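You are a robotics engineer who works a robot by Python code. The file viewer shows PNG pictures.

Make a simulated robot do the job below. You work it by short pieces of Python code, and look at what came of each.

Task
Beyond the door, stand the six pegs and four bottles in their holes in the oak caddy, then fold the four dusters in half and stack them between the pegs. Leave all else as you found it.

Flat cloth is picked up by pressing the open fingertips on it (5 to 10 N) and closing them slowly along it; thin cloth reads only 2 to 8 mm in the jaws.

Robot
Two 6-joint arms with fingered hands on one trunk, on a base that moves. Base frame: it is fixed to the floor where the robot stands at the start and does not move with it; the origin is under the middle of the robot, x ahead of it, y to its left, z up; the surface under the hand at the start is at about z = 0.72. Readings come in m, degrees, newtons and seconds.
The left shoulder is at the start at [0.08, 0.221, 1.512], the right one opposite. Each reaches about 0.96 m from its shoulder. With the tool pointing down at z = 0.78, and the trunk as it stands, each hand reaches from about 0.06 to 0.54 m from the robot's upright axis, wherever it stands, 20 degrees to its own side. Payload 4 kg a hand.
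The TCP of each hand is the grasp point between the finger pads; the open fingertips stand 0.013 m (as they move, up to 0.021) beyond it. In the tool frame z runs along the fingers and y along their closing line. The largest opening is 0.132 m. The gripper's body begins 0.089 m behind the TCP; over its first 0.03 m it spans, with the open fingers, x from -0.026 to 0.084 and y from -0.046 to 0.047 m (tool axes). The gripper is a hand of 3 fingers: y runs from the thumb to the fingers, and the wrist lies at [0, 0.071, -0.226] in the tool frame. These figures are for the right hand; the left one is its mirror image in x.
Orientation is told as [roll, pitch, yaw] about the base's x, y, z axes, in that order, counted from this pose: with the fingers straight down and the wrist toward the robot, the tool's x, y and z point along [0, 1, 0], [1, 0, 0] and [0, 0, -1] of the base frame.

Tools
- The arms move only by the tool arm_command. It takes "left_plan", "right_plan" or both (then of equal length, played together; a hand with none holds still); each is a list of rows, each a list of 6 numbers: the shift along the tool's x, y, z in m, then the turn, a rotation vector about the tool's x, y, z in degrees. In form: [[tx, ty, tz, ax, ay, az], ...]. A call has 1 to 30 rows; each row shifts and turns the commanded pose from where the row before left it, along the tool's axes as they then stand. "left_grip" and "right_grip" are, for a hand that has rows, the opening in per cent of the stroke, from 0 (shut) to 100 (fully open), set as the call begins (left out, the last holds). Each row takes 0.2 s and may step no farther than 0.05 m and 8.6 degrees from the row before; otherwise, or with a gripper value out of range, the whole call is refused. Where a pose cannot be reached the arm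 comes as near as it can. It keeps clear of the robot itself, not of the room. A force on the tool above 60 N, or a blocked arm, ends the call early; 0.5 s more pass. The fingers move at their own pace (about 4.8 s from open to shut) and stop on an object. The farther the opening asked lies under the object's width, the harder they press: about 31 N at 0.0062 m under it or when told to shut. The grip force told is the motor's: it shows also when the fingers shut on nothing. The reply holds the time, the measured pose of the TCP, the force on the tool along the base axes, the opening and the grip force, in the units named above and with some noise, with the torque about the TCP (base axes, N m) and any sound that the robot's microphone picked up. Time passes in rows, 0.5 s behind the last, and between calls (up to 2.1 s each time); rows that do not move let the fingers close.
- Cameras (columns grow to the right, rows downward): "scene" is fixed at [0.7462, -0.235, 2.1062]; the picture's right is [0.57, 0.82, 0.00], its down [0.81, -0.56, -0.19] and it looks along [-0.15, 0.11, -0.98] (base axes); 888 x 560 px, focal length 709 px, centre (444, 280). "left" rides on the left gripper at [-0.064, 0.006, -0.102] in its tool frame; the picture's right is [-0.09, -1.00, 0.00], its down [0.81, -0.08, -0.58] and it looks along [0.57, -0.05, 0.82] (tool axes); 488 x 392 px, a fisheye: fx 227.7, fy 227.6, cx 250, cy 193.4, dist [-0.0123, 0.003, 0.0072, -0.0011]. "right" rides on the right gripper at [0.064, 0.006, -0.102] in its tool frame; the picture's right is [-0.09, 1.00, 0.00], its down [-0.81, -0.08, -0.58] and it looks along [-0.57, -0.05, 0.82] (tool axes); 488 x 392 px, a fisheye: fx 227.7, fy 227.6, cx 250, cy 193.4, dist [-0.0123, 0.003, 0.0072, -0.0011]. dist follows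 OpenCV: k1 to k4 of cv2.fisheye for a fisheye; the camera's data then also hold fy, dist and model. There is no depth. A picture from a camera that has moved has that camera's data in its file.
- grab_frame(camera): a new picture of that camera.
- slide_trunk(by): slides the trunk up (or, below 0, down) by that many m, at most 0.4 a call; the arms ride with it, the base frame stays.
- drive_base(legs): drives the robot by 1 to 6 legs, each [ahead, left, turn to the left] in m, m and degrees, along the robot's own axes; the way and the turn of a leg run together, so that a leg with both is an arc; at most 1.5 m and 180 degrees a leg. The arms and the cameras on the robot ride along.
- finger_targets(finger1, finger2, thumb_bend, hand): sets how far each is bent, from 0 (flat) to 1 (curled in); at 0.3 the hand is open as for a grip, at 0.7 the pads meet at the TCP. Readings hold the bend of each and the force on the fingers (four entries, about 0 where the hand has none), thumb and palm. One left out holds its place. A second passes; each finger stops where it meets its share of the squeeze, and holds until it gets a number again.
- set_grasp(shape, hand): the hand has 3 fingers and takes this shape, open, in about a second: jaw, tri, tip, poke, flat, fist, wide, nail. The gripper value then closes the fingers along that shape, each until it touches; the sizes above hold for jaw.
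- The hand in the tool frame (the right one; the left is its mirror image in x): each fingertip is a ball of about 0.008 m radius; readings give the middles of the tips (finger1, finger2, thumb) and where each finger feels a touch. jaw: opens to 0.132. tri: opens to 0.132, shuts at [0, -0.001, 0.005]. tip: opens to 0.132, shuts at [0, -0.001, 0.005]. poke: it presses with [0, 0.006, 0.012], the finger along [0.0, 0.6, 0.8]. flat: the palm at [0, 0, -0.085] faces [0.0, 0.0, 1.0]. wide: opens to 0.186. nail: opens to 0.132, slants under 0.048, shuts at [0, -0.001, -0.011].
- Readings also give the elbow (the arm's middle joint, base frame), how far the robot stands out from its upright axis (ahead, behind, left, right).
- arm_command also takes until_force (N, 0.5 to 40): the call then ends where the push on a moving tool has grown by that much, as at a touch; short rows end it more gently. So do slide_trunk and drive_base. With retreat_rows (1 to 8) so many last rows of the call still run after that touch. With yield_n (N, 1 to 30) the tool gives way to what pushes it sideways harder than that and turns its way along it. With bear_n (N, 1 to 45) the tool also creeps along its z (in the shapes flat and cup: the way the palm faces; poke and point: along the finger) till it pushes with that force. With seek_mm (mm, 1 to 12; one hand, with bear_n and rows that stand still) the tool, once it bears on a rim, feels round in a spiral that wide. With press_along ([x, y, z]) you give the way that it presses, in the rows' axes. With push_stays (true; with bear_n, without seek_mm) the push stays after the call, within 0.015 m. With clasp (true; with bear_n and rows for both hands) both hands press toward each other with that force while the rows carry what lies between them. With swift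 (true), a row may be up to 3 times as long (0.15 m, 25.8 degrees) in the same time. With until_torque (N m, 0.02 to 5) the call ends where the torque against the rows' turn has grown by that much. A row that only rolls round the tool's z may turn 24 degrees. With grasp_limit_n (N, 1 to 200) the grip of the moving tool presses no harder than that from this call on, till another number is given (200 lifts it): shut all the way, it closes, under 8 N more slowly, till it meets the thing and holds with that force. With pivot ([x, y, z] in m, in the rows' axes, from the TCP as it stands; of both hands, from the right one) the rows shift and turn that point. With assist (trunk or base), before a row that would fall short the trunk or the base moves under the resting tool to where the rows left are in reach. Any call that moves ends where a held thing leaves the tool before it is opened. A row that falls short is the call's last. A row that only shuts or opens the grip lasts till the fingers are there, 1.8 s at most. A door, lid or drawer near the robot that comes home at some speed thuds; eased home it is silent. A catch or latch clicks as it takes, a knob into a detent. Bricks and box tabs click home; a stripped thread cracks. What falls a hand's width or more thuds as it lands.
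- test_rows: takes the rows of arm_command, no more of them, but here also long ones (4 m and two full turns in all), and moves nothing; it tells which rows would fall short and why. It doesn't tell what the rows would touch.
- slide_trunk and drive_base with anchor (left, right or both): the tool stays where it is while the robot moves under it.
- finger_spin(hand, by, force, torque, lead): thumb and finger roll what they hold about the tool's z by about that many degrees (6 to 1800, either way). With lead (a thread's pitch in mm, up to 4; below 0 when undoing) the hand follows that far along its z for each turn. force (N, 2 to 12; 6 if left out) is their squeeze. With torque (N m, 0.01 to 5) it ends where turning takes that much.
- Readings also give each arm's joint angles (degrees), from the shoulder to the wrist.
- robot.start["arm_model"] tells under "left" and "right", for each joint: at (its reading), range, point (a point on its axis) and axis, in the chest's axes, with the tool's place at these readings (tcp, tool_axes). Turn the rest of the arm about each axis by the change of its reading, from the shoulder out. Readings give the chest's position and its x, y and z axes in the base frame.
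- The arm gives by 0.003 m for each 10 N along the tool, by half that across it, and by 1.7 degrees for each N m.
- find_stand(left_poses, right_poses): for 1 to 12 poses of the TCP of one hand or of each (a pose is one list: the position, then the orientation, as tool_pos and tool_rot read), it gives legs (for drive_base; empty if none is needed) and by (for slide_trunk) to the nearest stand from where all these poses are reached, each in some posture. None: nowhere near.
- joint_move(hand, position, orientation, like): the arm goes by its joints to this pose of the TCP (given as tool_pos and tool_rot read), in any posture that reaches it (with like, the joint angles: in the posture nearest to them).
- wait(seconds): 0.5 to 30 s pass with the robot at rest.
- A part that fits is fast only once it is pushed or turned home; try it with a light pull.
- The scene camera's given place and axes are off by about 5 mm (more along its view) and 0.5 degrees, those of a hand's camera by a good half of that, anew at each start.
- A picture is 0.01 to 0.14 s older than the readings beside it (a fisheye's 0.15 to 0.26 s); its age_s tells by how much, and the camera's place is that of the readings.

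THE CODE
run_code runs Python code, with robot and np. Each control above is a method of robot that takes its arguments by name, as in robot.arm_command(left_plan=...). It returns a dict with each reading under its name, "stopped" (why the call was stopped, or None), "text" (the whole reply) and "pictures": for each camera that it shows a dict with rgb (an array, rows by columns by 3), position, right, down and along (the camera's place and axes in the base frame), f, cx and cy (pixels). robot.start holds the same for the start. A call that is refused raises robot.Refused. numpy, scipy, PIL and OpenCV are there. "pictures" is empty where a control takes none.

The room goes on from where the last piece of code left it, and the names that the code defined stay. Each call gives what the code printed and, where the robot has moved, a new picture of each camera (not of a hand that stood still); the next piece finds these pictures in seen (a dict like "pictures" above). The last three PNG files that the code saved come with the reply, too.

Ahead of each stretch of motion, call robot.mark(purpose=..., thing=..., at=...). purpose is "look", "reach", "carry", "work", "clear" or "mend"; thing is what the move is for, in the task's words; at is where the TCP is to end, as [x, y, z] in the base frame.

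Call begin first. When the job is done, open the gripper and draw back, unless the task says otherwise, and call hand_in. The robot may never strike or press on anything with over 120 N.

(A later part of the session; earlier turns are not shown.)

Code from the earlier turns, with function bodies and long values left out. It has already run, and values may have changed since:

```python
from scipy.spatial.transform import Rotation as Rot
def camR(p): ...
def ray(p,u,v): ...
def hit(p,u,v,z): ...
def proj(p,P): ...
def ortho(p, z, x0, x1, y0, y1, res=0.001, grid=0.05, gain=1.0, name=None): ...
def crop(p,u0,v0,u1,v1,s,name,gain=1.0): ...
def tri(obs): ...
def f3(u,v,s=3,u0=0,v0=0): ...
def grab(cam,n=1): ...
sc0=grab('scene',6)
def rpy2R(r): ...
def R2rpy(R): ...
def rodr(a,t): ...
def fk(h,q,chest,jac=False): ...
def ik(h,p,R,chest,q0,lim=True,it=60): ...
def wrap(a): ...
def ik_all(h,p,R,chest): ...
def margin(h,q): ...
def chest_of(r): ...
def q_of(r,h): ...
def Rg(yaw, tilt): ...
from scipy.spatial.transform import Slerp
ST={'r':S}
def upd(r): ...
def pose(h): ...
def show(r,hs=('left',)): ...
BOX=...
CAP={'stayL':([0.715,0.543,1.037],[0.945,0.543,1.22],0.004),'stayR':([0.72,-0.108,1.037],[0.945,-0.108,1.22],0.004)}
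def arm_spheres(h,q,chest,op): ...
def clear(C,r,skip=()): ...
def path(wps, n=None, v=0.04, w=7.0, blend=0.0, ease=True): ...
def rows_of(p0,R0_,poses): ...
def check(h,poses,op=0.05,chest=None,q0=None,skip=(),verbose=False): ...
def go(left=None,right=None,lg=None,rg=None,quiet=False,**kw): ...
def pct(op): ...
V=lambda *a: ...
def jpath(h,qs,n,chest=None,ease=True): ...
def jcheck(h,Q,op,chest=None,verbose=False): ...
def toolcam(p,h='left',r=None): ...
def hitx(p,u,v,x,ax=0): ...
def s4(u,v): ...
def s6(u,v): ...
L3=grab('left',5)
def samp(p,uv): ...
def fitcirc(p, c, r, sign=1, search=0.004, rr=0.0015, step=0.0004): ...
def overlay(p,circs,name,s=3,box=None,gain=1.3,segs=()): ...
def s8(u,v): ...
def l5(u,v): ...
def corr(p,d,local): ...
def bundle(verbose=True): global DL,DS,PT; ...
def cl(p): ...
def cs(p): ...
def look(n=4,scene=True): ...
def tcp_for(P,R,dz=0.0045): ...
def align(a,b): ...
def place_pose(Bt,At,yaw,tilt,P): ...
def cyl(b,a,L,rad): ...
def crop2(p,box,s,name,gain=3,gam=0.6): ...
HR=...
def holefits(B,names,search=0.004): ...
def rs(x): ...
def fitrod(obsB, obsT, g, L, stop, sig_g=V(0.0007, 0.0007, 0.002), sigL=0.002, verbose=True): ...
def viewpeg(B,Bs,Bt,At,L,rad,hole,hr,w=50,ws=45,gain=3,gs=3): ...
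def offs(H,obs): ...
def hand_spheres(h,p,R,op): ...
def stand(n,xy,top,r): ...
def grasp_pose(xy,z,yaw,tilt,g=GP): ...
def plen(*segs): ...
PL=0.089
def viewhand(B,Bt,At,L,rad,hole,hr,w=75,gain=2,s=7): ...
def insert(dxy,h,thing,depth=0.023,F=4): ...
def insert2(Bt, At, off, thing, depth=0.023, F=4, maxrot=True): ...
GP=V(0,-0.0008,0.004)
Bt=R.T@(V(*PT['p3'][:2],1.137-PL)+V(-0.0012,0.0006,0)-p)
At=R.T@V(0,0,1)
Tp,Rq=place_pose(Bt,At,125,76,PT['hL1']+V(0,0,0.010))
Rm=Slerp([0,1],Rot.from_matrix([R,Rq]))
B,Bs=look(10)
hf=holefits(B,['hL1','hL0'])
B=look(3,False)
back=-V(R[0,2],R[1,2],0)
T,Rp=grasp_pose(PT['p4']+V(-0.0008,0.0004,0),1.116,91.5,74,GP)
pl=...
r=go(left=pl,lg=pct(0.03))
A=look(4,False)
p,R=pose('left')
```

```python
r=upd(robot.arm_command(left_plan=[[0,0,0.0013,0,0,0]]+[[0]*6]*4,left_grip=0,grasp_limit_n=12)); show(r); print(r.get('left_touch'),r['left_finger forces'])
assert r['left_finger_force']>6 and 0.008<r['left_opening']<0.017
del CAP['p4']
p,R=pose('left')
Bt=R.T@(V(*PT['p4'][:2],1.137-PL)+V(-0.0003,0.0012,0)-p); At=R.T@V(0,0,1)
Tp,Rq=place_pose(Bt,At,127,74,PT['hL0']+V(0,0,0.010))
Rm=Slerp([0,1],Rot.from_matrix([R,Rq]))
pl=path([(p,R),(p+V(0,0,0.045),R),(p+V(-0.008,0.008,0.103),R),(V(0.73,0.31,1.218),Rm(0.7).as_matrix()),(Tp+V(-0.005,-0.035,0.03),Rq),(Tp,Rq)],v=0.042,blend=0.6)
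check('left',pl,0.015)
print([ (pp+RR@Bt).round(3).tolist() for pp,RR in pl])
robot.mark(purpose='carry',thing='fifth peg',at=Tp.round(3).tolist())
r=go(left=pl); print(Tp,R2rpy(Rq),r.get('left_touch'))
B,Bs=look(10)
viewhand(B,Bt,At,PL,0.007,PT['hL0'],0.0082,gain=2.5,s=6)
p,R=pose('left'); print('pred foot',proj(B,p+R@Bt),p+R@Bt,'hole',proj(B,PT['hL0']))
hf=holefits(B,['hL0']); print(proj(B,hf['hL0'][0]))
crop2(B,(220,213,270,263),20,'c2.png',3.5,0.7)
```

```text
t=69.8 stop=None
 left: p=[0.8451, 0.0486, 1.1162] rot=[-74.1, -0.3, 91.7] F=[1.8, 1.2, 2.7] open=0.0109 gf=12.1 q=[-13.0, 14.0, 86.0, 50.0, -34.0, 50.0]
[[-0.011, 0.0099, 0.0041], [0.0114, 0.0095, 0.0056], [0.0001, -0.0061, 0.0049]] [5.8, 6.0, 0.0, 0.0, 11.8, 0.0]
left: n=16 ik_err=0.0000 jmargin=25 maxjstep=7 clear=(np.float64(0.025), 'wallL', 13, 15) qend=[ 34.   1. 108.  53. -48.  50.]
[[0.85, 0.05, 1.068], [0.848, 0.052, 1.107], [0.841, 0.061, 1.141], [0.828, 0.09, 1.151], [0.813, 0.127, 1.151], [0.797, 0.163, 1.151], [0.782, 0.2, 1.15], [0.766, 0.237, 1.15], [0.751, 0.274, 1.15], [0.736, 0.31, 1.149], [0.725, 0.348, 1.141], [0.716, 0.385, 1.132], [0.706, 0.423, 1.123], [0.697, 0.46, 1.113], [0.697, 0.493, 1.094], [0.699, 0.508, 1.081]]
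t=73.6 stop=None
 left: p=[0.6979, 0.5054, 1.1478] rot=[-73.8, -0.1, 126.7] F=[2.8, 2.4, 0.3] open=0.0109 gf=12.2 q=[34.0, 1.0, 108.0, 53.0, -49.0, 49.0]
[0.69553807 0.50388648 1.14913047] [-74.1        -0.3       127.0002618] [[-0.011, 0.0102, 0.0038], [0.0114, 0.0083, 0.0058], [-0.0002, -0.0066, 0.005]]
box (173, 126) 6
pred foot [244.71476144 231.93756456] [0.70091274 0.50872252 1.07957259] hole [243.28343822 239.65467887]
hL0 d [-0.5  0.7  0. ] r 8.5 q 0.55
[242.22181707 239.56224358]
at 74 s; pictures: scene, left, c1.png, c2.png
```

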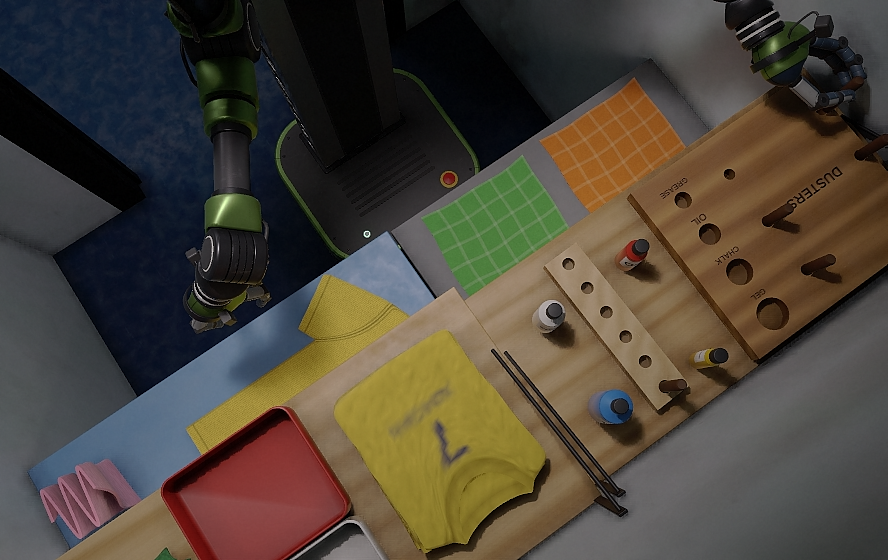

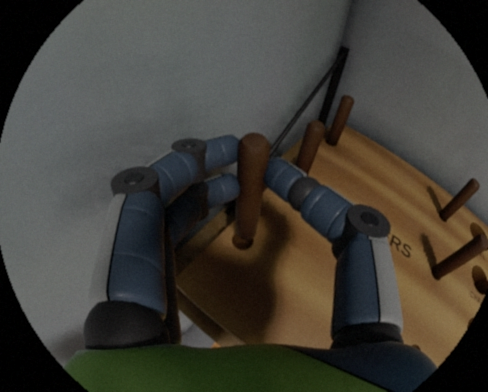

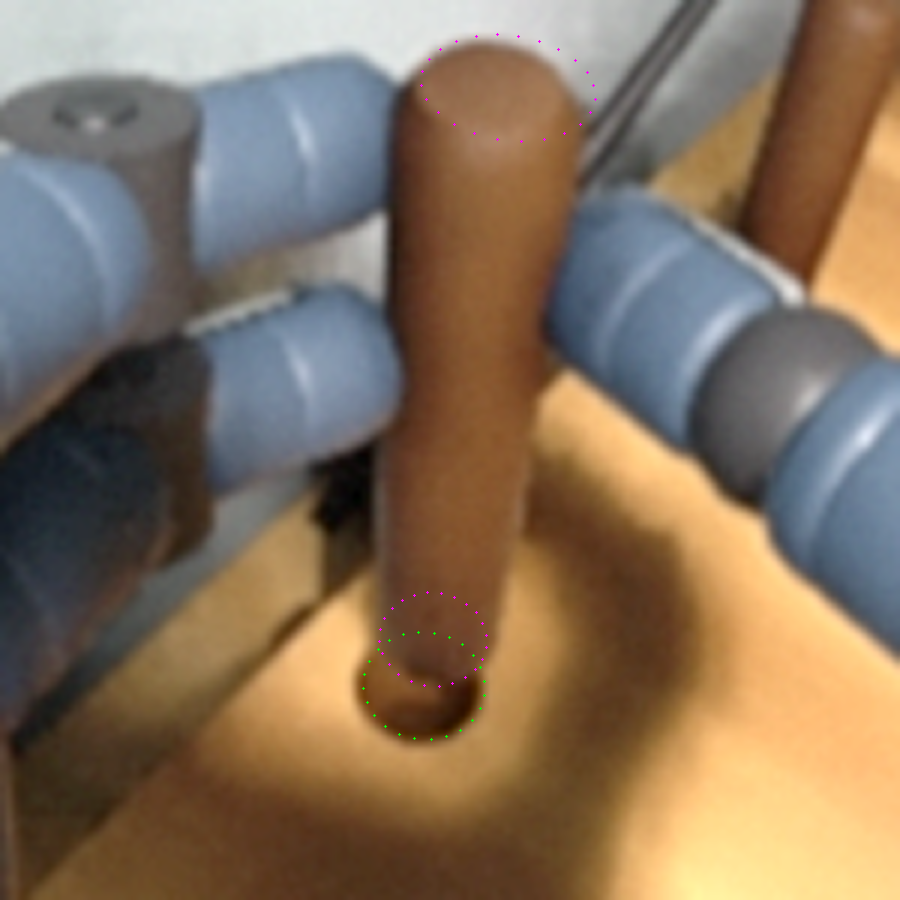

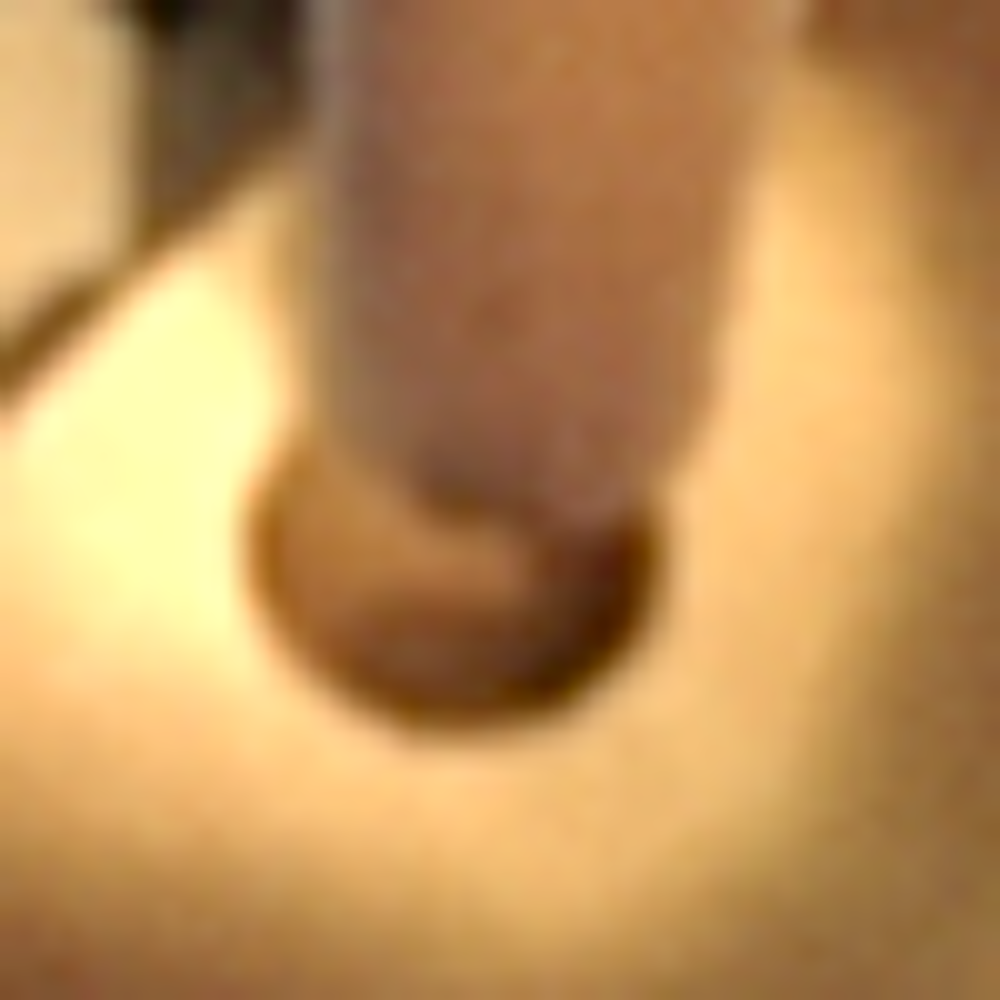

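```python
r=insert((-0.0037,-0.0005),0.0087,'fifth peg')
stand('hL0',PT['hL0'],1.138,0.007)
ch=chest_of(ST['r'])
def scan(n,xy,z,op,skip,tilts,yaws,g=GP):
  for tilt in tilts:
    s_=f'{n} {tilt}:'
    for yaw in yaws:
        T,R=grasp_pose(xy,z,yaw,tilt,g); s=ik_all('left',T,R,ch)
        if not s or margin('left',s[0])<3: s_+=f' {yaw}:--'; continue
        c=clear(*arm_spheres('left',s[0],ch,op),skip=skip); s_+=f' {yaw}:{c[0]*1000:.0f} {c[1]}/{c[2]}'
    print(s_)
scan('p5',PT['p5'],1.117,0.028,['p5'],(20,25,65,70),(86,90,94,100,120))
scan('hR0',PT['hR0'],1.117,0.028,['p5'],(68,),(86,90,100,110))
```

```text
t=76.0 stop=stopped in row 8 (left hand): the force on the tool changed by as much as was asked; the commanded pose now lies on the row's line, as far along as the tool got
 left: p=[0.6941, 0.5052, 1.1179] rot=[-73.8, -0.1, 126.8] F=[3.3, 1.7, 2.4] open=0.0113 gf=11.9 q=[34.0, -0.0, 104.0, 57.0, -46.0, 44.0]
depth in hole 0.0212 [[-0.0104, 0.0091, 0.0041], [0.0118, 0.0077, 0.0055], [-0.0001, -0.0074, 0.0053]]
p5 20: 86:10 wallF/30 90:10 wallF/30 94:11 wallF/30 100:12 wallF/30 120:17 wallF/30
p5 25: 86:14 yellowcap/12 90:14 yellowcap/13 94:14 yellowcap/13 100:14 yellowcap/13 120:20 yellowcap/13
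p5 65: 86:14 yellowcap/13 90:12 blue/19 94:8 blue/19 100:2 blue/19 120:-6 blue/19
p5 70: 86:-0 redcap/33 90:4 redcap/34 94:7 blue/19 100:1 blue/19 120:-10 blue/19
hR0 68: 86:27 caddy/7 90:27 caddy/7 100:26 caddy/7 110:26 caddy/7
at 76 s; pictures: scene, left
```

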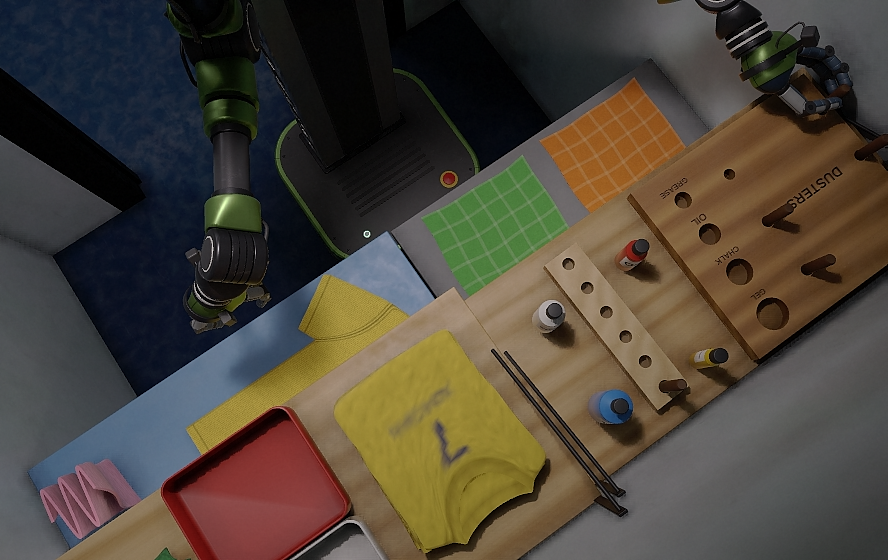

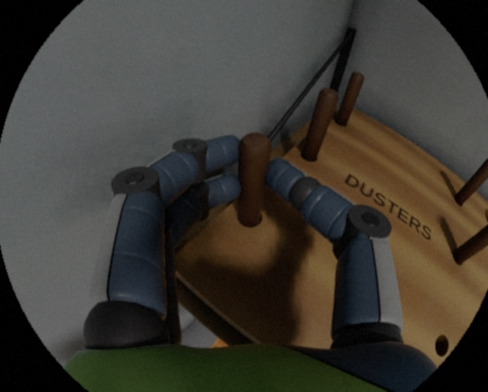

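```python
p,R=pose('left'); back=-V(R[0,2],R[1,2],0)
T,Rp=grasp_pose(PT['p5']+V(-0.0003,0.0004,0),1.119,120,23,V(0.0005,0.003,0.004))
pl=[(p,R),(p,R)]+path([(p,R),(p+back*0.025+V(0,0,0.035),R),(V(0.74,0.34,1.195),Rg(123,58)),(T+V(-0.015,0.03,0.07),Rg(120,26)),(T+V(-0.003,0,0.03),Rp),(T,Rp)],v=0.04,w=7.5,blend=0.6)
check('left',pl[:4],0.03,skip=['hL0']); check('left',pl[4:],0.03,skip=['p5'])
robot.mark(purpose='reach',thing='sixth peg',at=T.round(3).tolist())
r=go(left=pl,lg=pct(0.03)); print(T)
A=look(4,False)
p,R=pose('left'); print('peg in tool',R.T@(V(*PT['p5'][:2],1.119)-p))
overlay(A,[(PT['p5'],0.007),(V(*PT['p4'][:2],1.062),0.009)],'c1.png',6,(180,120,320,260),gain=2.5)
```

```text
left: n=4 ik_err=0.0000 jmargin=33 maxjstep=9 clear=(np.float64(0.019), 'wallL', 15, 1) qend=[ 31.  -2. 114.  48. -50.  56.]
left: n=14 ik_err=0.0000 jmargin=28 maxjstep=23 clear=(np.float64(0.02), 'wallF', 30, 13) qend=[-14.  47.  58.  16. -62. 124.]
t=81.1 stop=None
 left: p=[0.8946, 0.0451, 1.1213] rot=[-23.2, -0.2, 120.0] F=[1.9, 1.3, 0.9] open=0.0293 gf=0.1 q=[-14.0, 46.0, 60.0, 16.0, -63.0, 124.0]
[0.89579087 0.04667342 1.12287738]
peg in tool [-0.00182894  0.00326273  0.00329864]
at 81 s; pictures: scene, left, c1.png
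```

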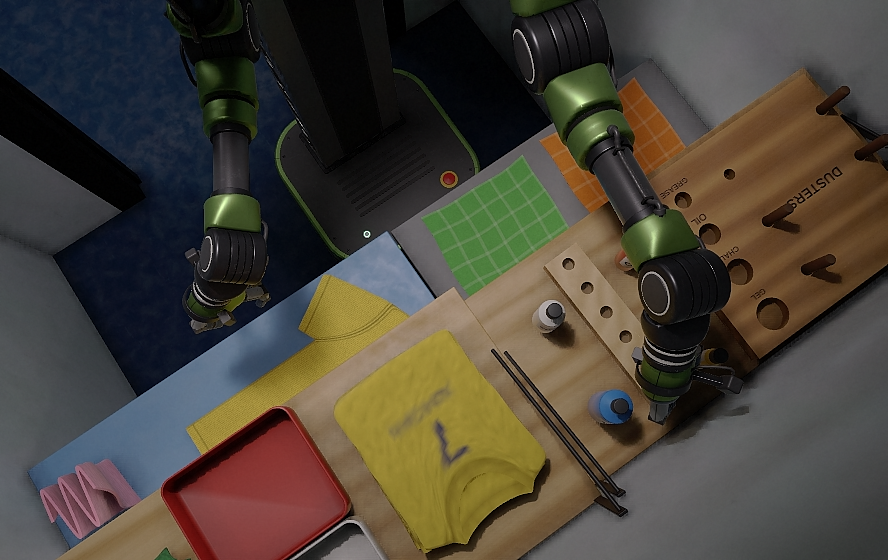

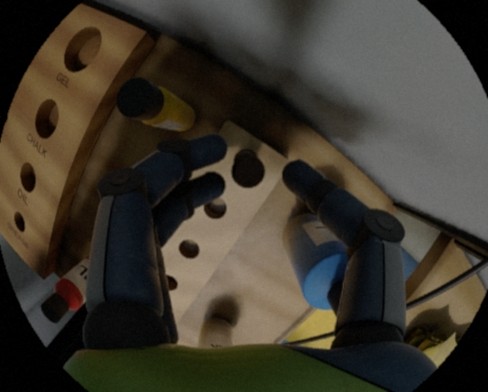

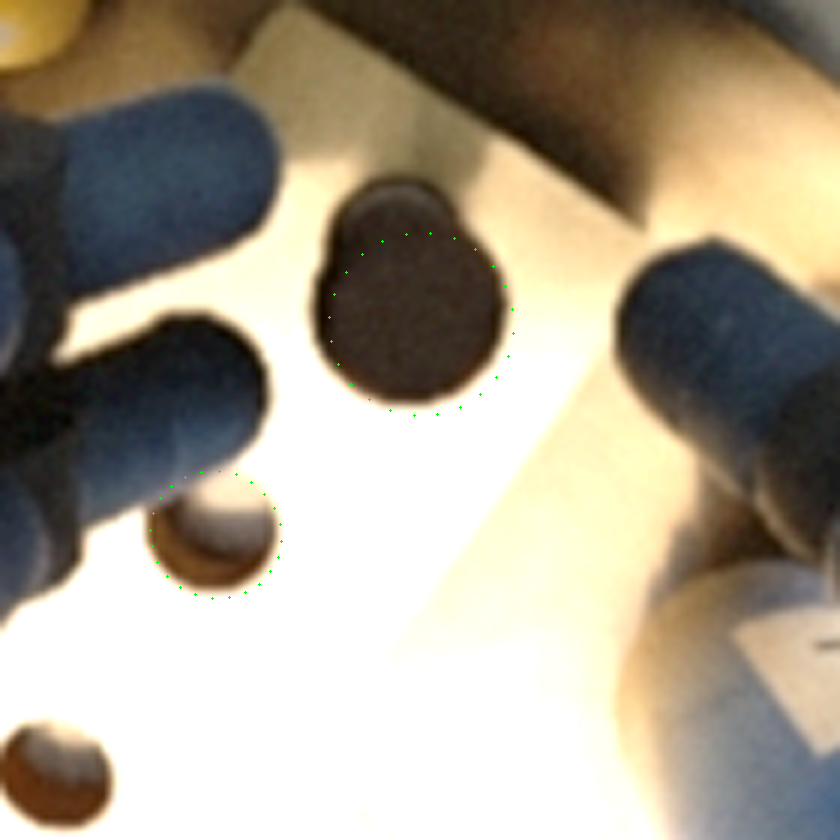

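```python
r=upd(robot.arm_command(left_plan=[[-0.0024,0.0008,0,0,0,0]]+[[0]*6]*5,left_grip=0,grasp_limit_n=12)); show(r); print(r.get('left_touch'),r['left_finger forces'])
assert r['left_finger_force']>6 and len(r['left_touch'])>=3
del CAP['p5']
p,R=pose('left')
At=Rot.from_rotvec([0,np.radians(11),0]).apply(V(0,0.08,-1)); At/=np.linalg.norm(At); Bt=V(0,0.003,0.004)-At*0.071; print(Bt)
Tp,Rq=place_pose(Bt,At,128,11,PT['hR0']+V(0,0,0.012))
Rm=Slerp([0,1],Rot.from_matrix([R,Rq]))
pl=path([(p,R),(p+V(-0.001,0,0.035),R),(p+V(-0.03,0.015,0.10),R),(V(0.76,0.21,1.222),Rm(0.6).as_matrix()),(Tp+V(0.012,-0.03,0.035),Rq),(Tp,Rq)],v=0.04,blend=0.6)
check('left',pl,0.012)
print([ (pp+RR@Bt).round(3).tolist() for pp,RR in pl])
robot.mark(purpose='carry',thing='sixth peg',at=Tp.round(3).tolist())
r=go(left=pl); print(Tp,R2rpy(Rq),r.get('left_touch'))
B,Bs=look(8)
viewpeg(B,Bs,Bt,At,PL,0.007,PT['hR0'],0.0082,gain=2.2,gs=2)
```

```text
t=82.6 stop=None
 left: p=[0.8962, 0.0468, 1.122] rot=[-23.1, -0.2, 120.1] F=[1.3, 1.9, 1.1] open=0.0082 gf=11.8 q=[-14.0, 46.0, 59.0, 16.0, -63.0, 124.0]
[[-0.0085, 0.0078, 0.0028], [0.0075, 0.0079, 0.0113], [-0.0004, -0.0051, 0.0036]] [5.2, 5.8, 0.1, 0.0, 10.0, 0.0]
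[ 0.01350429 -0.00266191  0.07347357]
left: n=12 ik_err=0.0000 jmargin=10 maxjstep=8 clear=(np.float64(0.021), 'wallF', 30, 0) qend=[  14.   26.  104.   29. -104.  123.]
[[0.911, 0.053, 1.069], [0.901, 0.058, 1.106], [0.884, 0.068, 1.139], [0.862, 0.093, 1.149], [0.836, 0.125, 1.148], [0.811, 0.157, 1.148], [0.785, 0.189, 1.148], [0.761, 0.221, 1.144], [0.739, 0.254, 1.133], [0.718, 0.286, 1.121], [0.704, 0.313, 1.098], [0.699, 0.326, 1.083]]
t=85.6 stop=None
 left: p=[0.7019, 0.324, 1.1574] rot=[-10.7, -4.4, 127.8] F=[1.2, 1.3, 0.8] open=0.009 gf=11.9 q=[14.0, 26.0, 105.0, 30.0, -104.0, 123.0]
[0.70059309 0.32283631 1.15760359] [-11.          -4.57392126 128.        ] [[-0.008, 0.0086, 0.0039], [0.006, 0.005, 0.0066], [-0.001, -0.0047, 0.0033]]
boxes (202, 106) (695, 120)
at 86 s; pictures: scene, left, c1.png, c2.png
```

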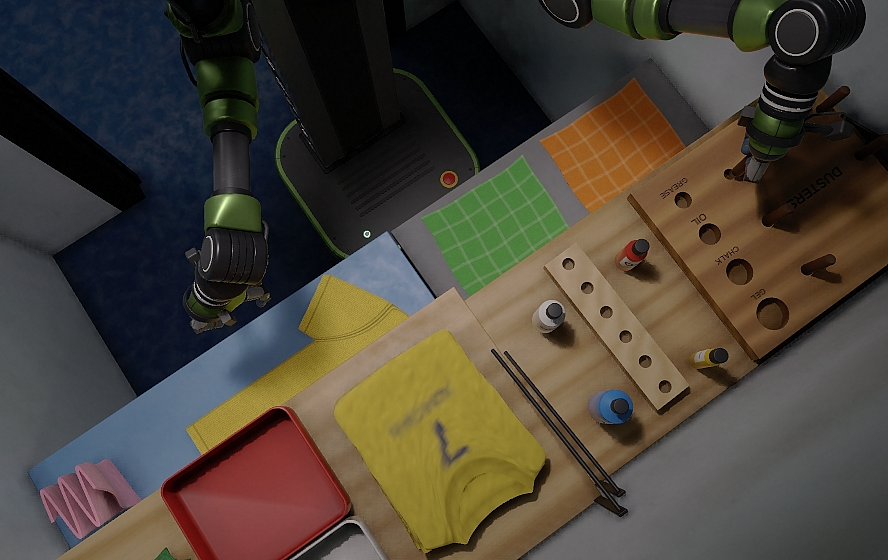

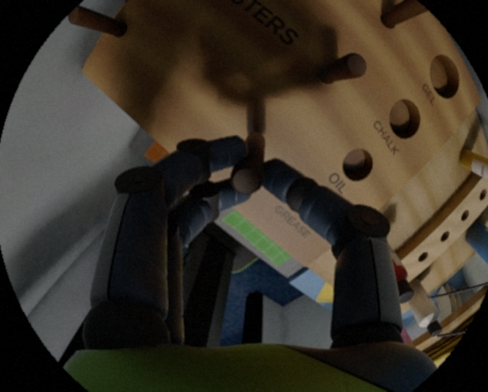

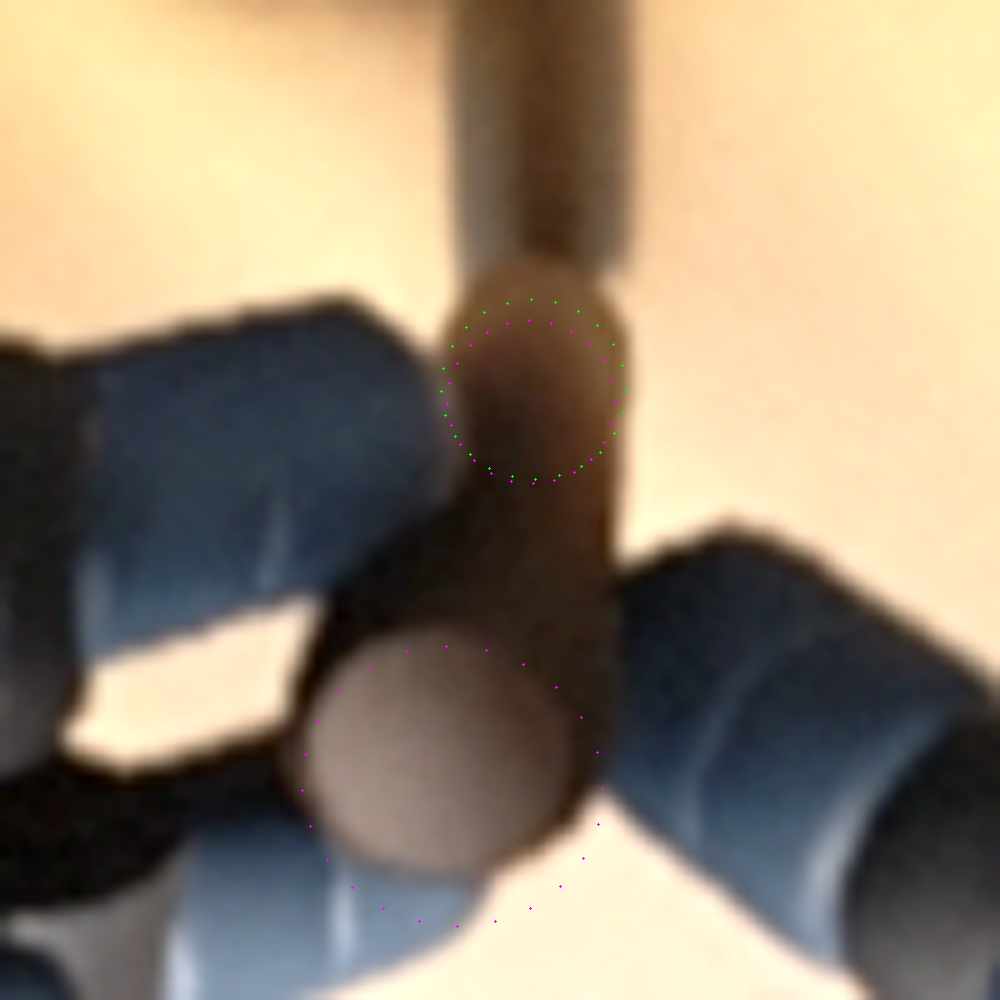

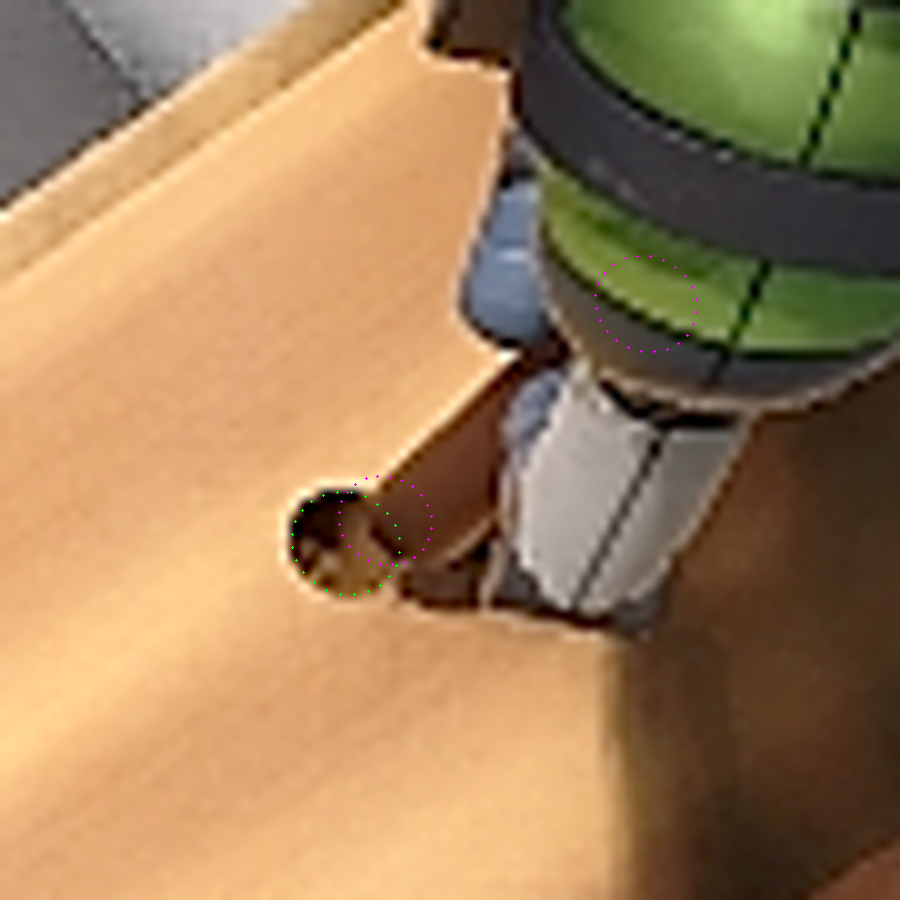

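```python
hf=holefits(B,['oil','chalk','gel'])
Bt,At=fitrod([(B,f3(537,338,10,202,106),0.6),(Bs,f3(412,517,10,695,120),0.6)],[(B,f3(440,752,10,202,106),0.5)],V(-0.001,0.0025,0.004),0.089,0.017,V(.0015,.0015,.002),0.001)
p,R=pose('left'); print('foot',p+R@Bt-PT['hR0'],'axis',R@At)
dh=np.mean([hf[n][0]-PT[n] for n in('oil','chalk')],0)
d=offs(PT['hR0'],[(B,np.array(f3(537,338,10,202,106))-proj(B,PT['hR0']+dh),0.7),(Bs,((412-345)/10,(517-543)/10),0.45)])
crop2(Bs,(715,155,755,195),22,'c2.png',2.5,0.7); print((proj(Bs,PT['hR0'])-[715,155]+.5)*22)
```

```text
oil d [0.8 1.4 0. ] r 15.7 q 0.79
chalk d [0.4 1.4 0. ] r 19.3 q 0.74
gel d [-0.6  1.6  0. ] r 23.2 q 0.69
B [ 0.0088 -0.0023  0.0753] T [-0.0045  0.0051 -0.0123] L 0.0889 tilt xy [ 8.6 -4.8] res [-0.9  0.6  0.6  1.9  0.1  0.1 -0.7  0.8  0.2 -0.1]
foot [0.00481216 0.00418835 0.01093508] axis [-0.03188883 -0.01740022  0.99933995]
offset mm [ 4.41  3.31 13.48] res [-1.3  1.   0.7  1.6] sd [0.48 0.53 1.42]
[320.90847516 425.49637352]
at 86 s; pictures: c2.png
```

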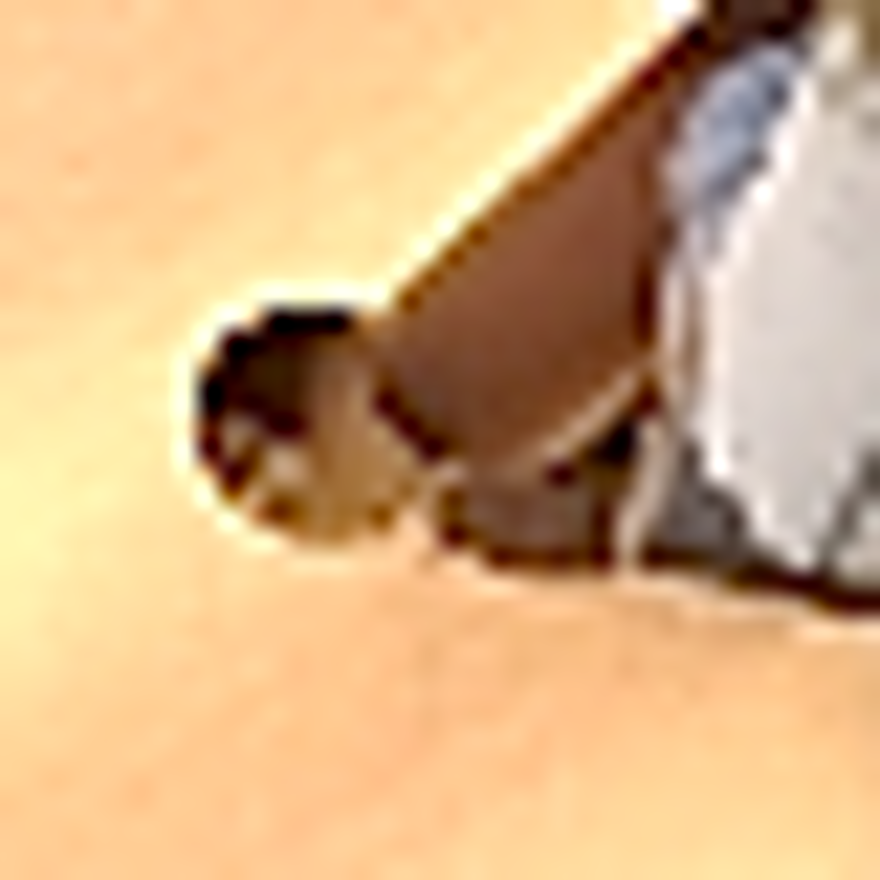

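```python
r=insert2(Bt,At,V(0.0042,0.0035,0.0122),'sixth peg')
stand('hR0',PT['hR0'],1.138,0.007)
ch=chest_of(ST['r'])
# bottle shapes: overlay guesses on the side view taken at the second peg
Sd=cs(sc0)
BOT={'red':(0.0148,0.076),'white':(0.0183,0.078),'yellow':(0.0116,0.070),'blue':(0.0223,0.088)}
def bcirc(n,xy=None,z0=1.048):
    rb,hb=BOT[n]; xy=PT[n][:2] if xy is None else xy; H=PT[n][2]-1.048
    return [(V(*xy,z0),rb),(V(*xy,z0+hb),rb),(V(*xy,z0+H),0.0098)]
cc=[c for n in BOT for c in bcirc(n)]
overlay(cl(L3),cc,'c1.png',5,(130,0,390,180),gain=1.2)
overlay(Sd,cc,'c2.png',6,(520,225,740,440),gain=1.5)
for n in('grease','oil','chalk','gel'): print(n,fitcirc(Sd,PT[n],HR[n],1,search=0.001)[1])
```

```text
left: n=9 ik_err=0.0001 jmargin=11 maxjstep=1 clear=(np.float64(0.061), 'hR1', 21, 8) qend=[  14.   24.  100.   29. -100.  122.]
t=88.2 stop=stopped in row 9 (left hand): the force on the tool changed by as much as was asked; the commanded pose now lies on the row's line, as far along as the tool got
 left: p=[0.7006, 0.3222, 1.1236] rot=[-9.0, -4.9, 127.6] F=[-0.3, -0.2, 1.3] open=0.0082 gf=12.3 q=[14.0, 24.0, 101.0, 29.0, -101.0, 122.0]
foot-hole [ 0.0007  0.0009 -0.0217] [[-0.0083, 0.0094, 0.0046], [0.0059, 0.0049, 0.0075], [-0.0006, -0.0052, 0.0043]]
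grease 0.013
oil 0.0165
chalk 0.02
gel 0.024
at 88 s; pictures: scene, left, c1.png, c2.png
```

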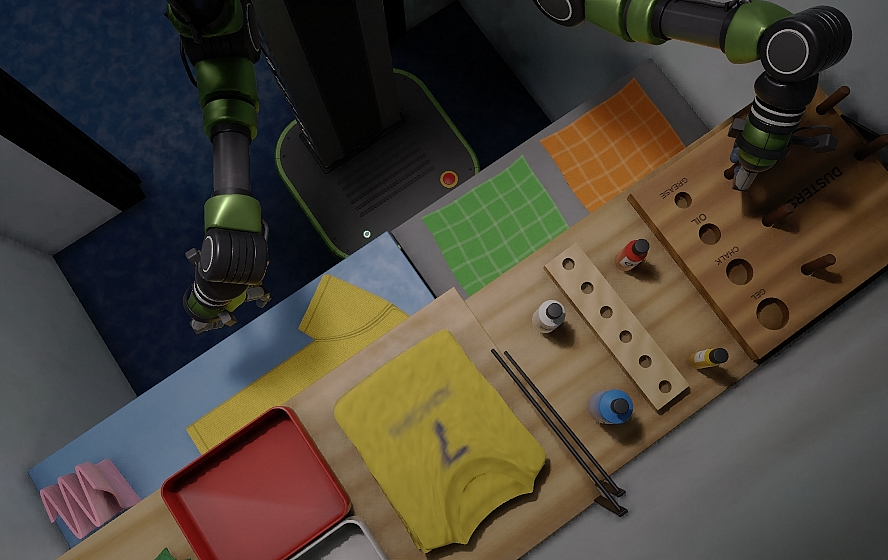

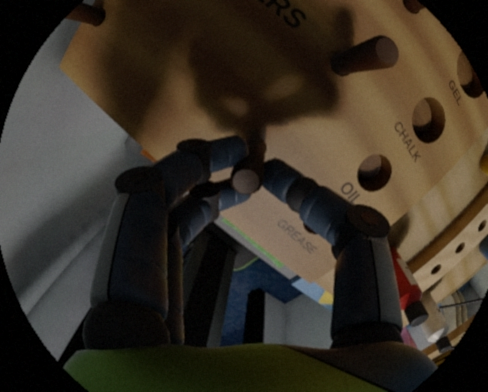

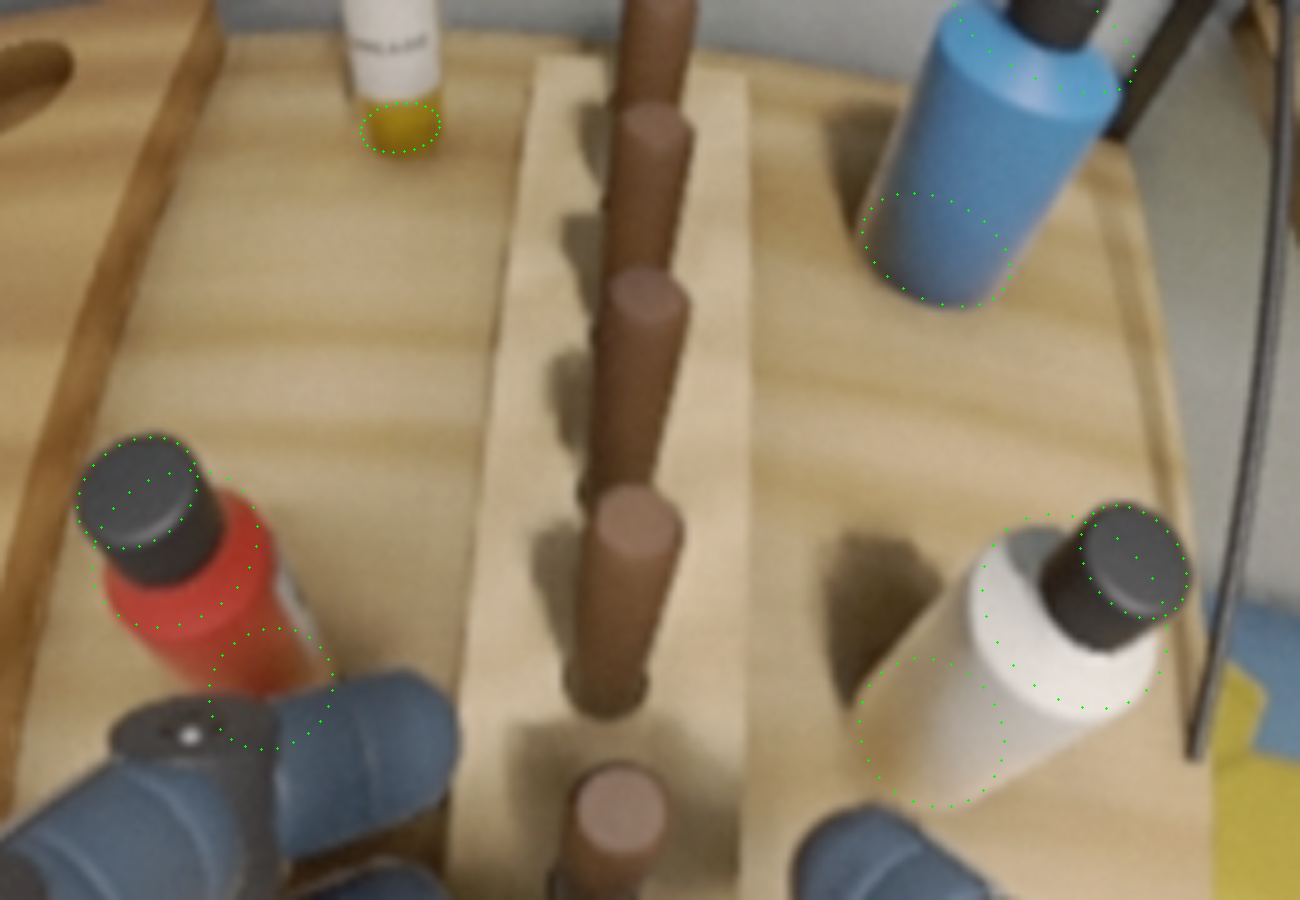

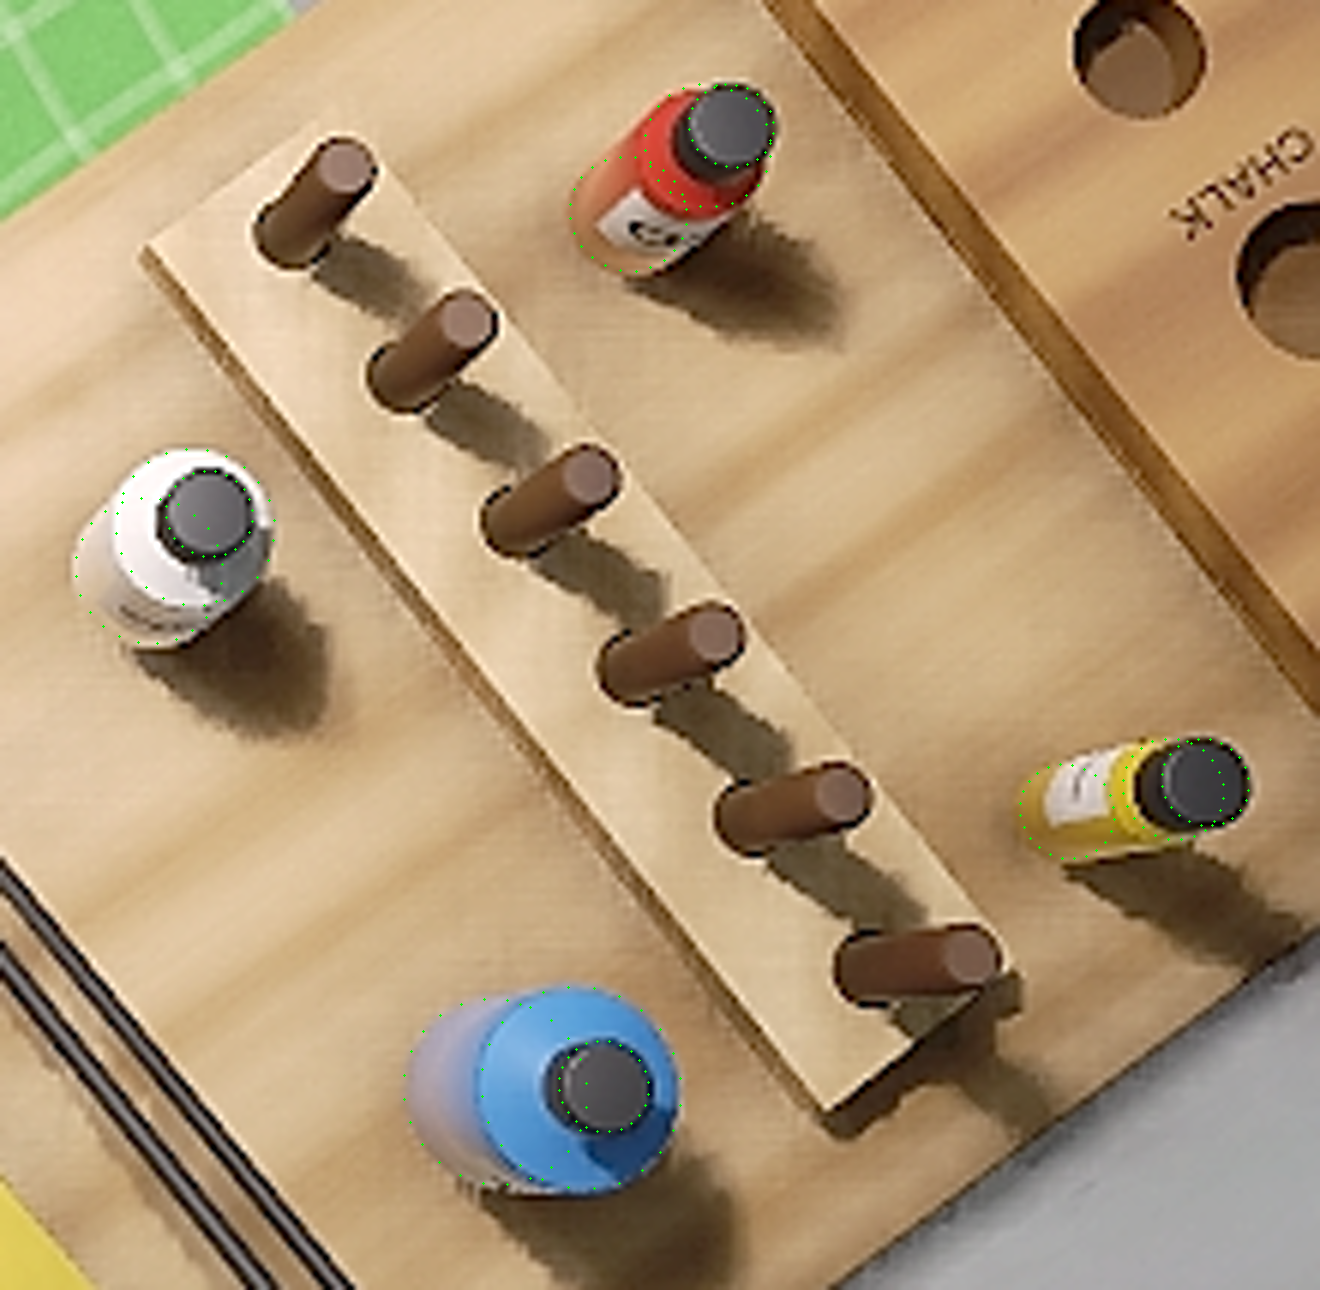

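```python
BOT={'red':(0.0148,0.069),'white':(0.0183,0.072),'yellow':(0.0116,0.063),'blue':(0.0223,0.081)}
def putbottle(n,xy):
    rb,hb=BOT[n]; CAP[n]=([xy[0],xy[1],1.05],[xy[0],xy[1],1.048+hb-0.004],rb); CAP[n+'cap']=([xy[0],xy[1],1.1],[xy[0],xy[1],PT[n][2]-0.005],0.0115)
def rmbottle(n):
    CAP.pop(n,None);CAP.pop(n+'cap',None)
for n in BOT: putbottle(n,PT[n])
CAP['stayR']=([0.72,-0.107,1.048],[0.945,-0.107,1.2],0.004); CAP['stayR2']=([0.715,-0.112,1.165],[0.945,-0.112,1.31],0.004)
print(tri([(cl(L3),*f3(1108,455)),(Sd,*f3(1013,706,2))]),tri([(cl(L3),*f3(1270,440)),(Sd,*f3(987,703,2))]),tri([(cl(L3),*f3(1108,455)),(Sd,*f3(987,703,2))]),tri([(cl(L3),*f3(1270,440)),(Sd,*f3(1013,706,2))]))
print('right shelf corner',tri([(cl(L3),*f3(1245,743)),(Sd,*f3(908,575,2))]))
ZB={'blue':1.112,'white':1.104,'red':1.101,'yellow':1.096}
HB={'blue':'gel','white':'chalk','red':'oil','yellow':'grease'}
sv=dict(CAP)
for n,tl in(('blue',(50,57,64)),('white',(58,64)),('red',(62,68)),('yellow',(66,72))):
    rmbottle(n); op=2*BOT[n][0]+0.014
    scan(n,PT[n],ZB[n],op,[],tl,(50,60,70,80,90,100))
    scan(' '+HB[n],PT[HB[n]],ZB[n],op,[],tl,(80,90,100,110,120,130))
    putbottle(n,PT[HB[n]])
CAP.clear();CAP.update(sv)
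```

```text
(array([ 0.72355374, -0.10862513,  1.04449052]), [array([-0.4, -0.9]), array([-0.8, -0.4])]) (array([ 0.71331277, -0.13125078,  1.12322245]), [array([-0.3, -1. ]), array([-0.7, -0.4])]) (array([ 0.71845449, -0.11818861,  1.0359125 ]), [array([2.2, 5.3]), array([4.6, 2.4])]) (array([ 0.71791127, -0.12150757,  1.12967269]), [array([-2.9, -8.6]), array([-5.6, -3.7])])
right shelf corner (array([ 0.6089805 , -0.12345809,  1.11865611]), [array([ 0. , -0.2]), array([-0.1, -0.1])])
blue 50: 50:28 stayR/21 60:21 stayR/21 70:14 shelfR/19 80:5 shelfR/19 90:-3 shelfR/19 100:-10 shelfR/19
blue 57: 50:29 stayR/21 60:22 stayR/21 70:16 shelfR/19 80:5 shelfR/19 90:-3 shelfR/19 100:-10 shelfR/19
blue 64: 50:22 redcap/54 60:10 redcap/34 70:6 whitecap/25 80:1 whitecap/25 90:-3 shelfR/19 100:-11 shelfR/19
 gel 50: 80:9 hR2/3 90:16 hR2/12 100:21 hR2/12 110:23 caddy/7 120:21 wallF/23 130:16 wallF/23
 gel 57: 80:9 hR2/4 90:16 hR2/12 100:22 hR2/13 110:22 caddy/7 120:21 wallF/23 130:16 wallF/23
 gel 64: 80:9 hR2/11 90:15 hR2/12 100:22 caddy/7 110:22 caddy/7 120:21 wallF/23 130:16 wallF/23
white 58: 50:26 holder/7 60:25 holder/7 70:24 shelfR/19 80:14 shelfR/19 90:5 shelfR/19 100:-2 shelfR/19
white 64: 50:26 holder/6 60:25 holder/7 70:24 holder/7 80:15 shelfR/19 90:6 shelfR/19 100:-0 shelfR/19
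 chalk 58: 80:4 hR1/3 90:13 hR1/11 100:14 caddy/7 110:14 caddy/7 120:14 caddy/7 130:14 caddy/7
 chalk 64: 80:4 hR1/3 90:12 hR1/11 100:14 caddy/7 110:14 caddy/7 120:14 caddy/7 130:9 redcap/25
red 62: 50:23 caddy/5 60:22 caddy/5 70:22 caddy/5 80:23 caddy/5 90:25 caddy/5 100:28 caddy/5
red 68: 50:21 caddy/5 60:20 caddy/5 70:21 caddy/5 80:22 caddy/5 90:23 caddy/5 100:26 caddy/5
 oil 62: 80:7 hR0/3 90:11 caddy/7 100:11 caddy/7 110:11 caddy/7 120:11 caddy/7 130:11 caddy/7
 oil 68: 80:6 hR0/3 90:10 caddy/7 100:10 caddy/7 110:10 caddy/7 120:11 caddy/7 130:11 caddy/7
yellow 66: 50:-5 whitecap/29 60:-10 redcap/33 70:-5 redcap/33 80:12 redcap/34 90:24 caddy/4 100:27 holder/23
yellow 72: 50:-21 hR1/34 60:-27 redcap/33 70:-16 redcap/33 80:6 redcap/34 90:21 caddy/3 100:27 caddy/4
 grease 66: 80:6 caddy/7 90:6 caddy/7 100:6 caddy/7 110:6 caddy/7 120:6 caddy/7 130:6 caddy/7
 grease 72: 80:5 caddy/7 90:5 caddy/7 100:5 caddy/7 110:5 caddy/7 120:5 caddy/7 130:5 caddy/7
at 88 s; pictures: none, as the robot has not moved
```

```python
BOX['shelfR']=([0.607,-0.95,1.088],[0.95,-0.121,1.125]); BOX['shirts']=([0.63,-0.95,1.12],[0.95,-0.14,1.2])
CAP['stayR2']=([0.713,-0.131,1.123],[0.945,-0.131,1.29],0.004)
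GB=V(0,0,0.004)
p,R=pose('left')
T,Rp=grasp_pose(PT['blue'],ZB['blue'],64,56,GB); fw=V(Rp[0,2],Rp[1,2],0)
pl=[(p,R),(p,R)]+path([(p,R),(p+V(0,0,0.045),R),(V(0.755,0.15,1.205),Rg(92,38)),(T-fw*0.05+V(0,0,0.06),Rp),(T-fw*0.02+V(0,0,0.018),Rp),(T,Rp)],v=0.04,w=7.5,blend=0.6)
sv=dict(CAP); rmbottle('blue')
check('left',pl[:4],0.04,skip=['hR0']); check('left',pl[4:],0.064); CAP.update(sv); check('left',pl[4:],0.064)
robot.mark(purpose='reach',thing='blue bottle',at=T.round(3).tolist())
r=go(left=pl,lg=pct(0.064)); print(T)
A,As=look(4)
p,R=pose('left'); print('in tool',R.T@(V(*PT['blue'][:2],ZB['blue'])-p))
overlay(A,bcirc('blue'),'c1.png',4,(140,60,360,290),gain=1.6); crop2(As,(560,320,700,460),6,'c2.png',1.6,0.8)
```

```text
left: n=4 ik_err=0.0000 jmargin=10 maxjstep=3 clear=(np.float64(0.037), 'caddy', 23, 0) qend=[  13.   27.  105.   30. -105.  123.]
left: n=13 ik_err=0.0000 jmargin=11 maxjstep=9 clear=(np.float64(0.017), 'stayR', 21, 12) qend=[-11.  32.  68.  57. -69.  47.]
left: n=13 ik_err=0.0000 jmargin=11 maxjstep=9 clear=(np.float64(0.01), 'blue', 23, 12) qend=[-11.  32.  68.  57. -69.  47.]
t=93.8 stop=None
 left: p=[0.8658, -0.0382, 1.114] rot=[-56.0, 0.1, 64.0] F=[1.0, 0.4, 4.0] open=0.0632 gf=0.1 q=[-11.0, 32.0, 70.0, 57.0, -69.0, 48.0]
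[ 0.86561344 -0.037947    1.11423677]
in tool [-4.07229291e-05  1.49101238e-04  3.63649760e-03]
at 94 s; pictures: scene, left, c1.png, c2.png
```

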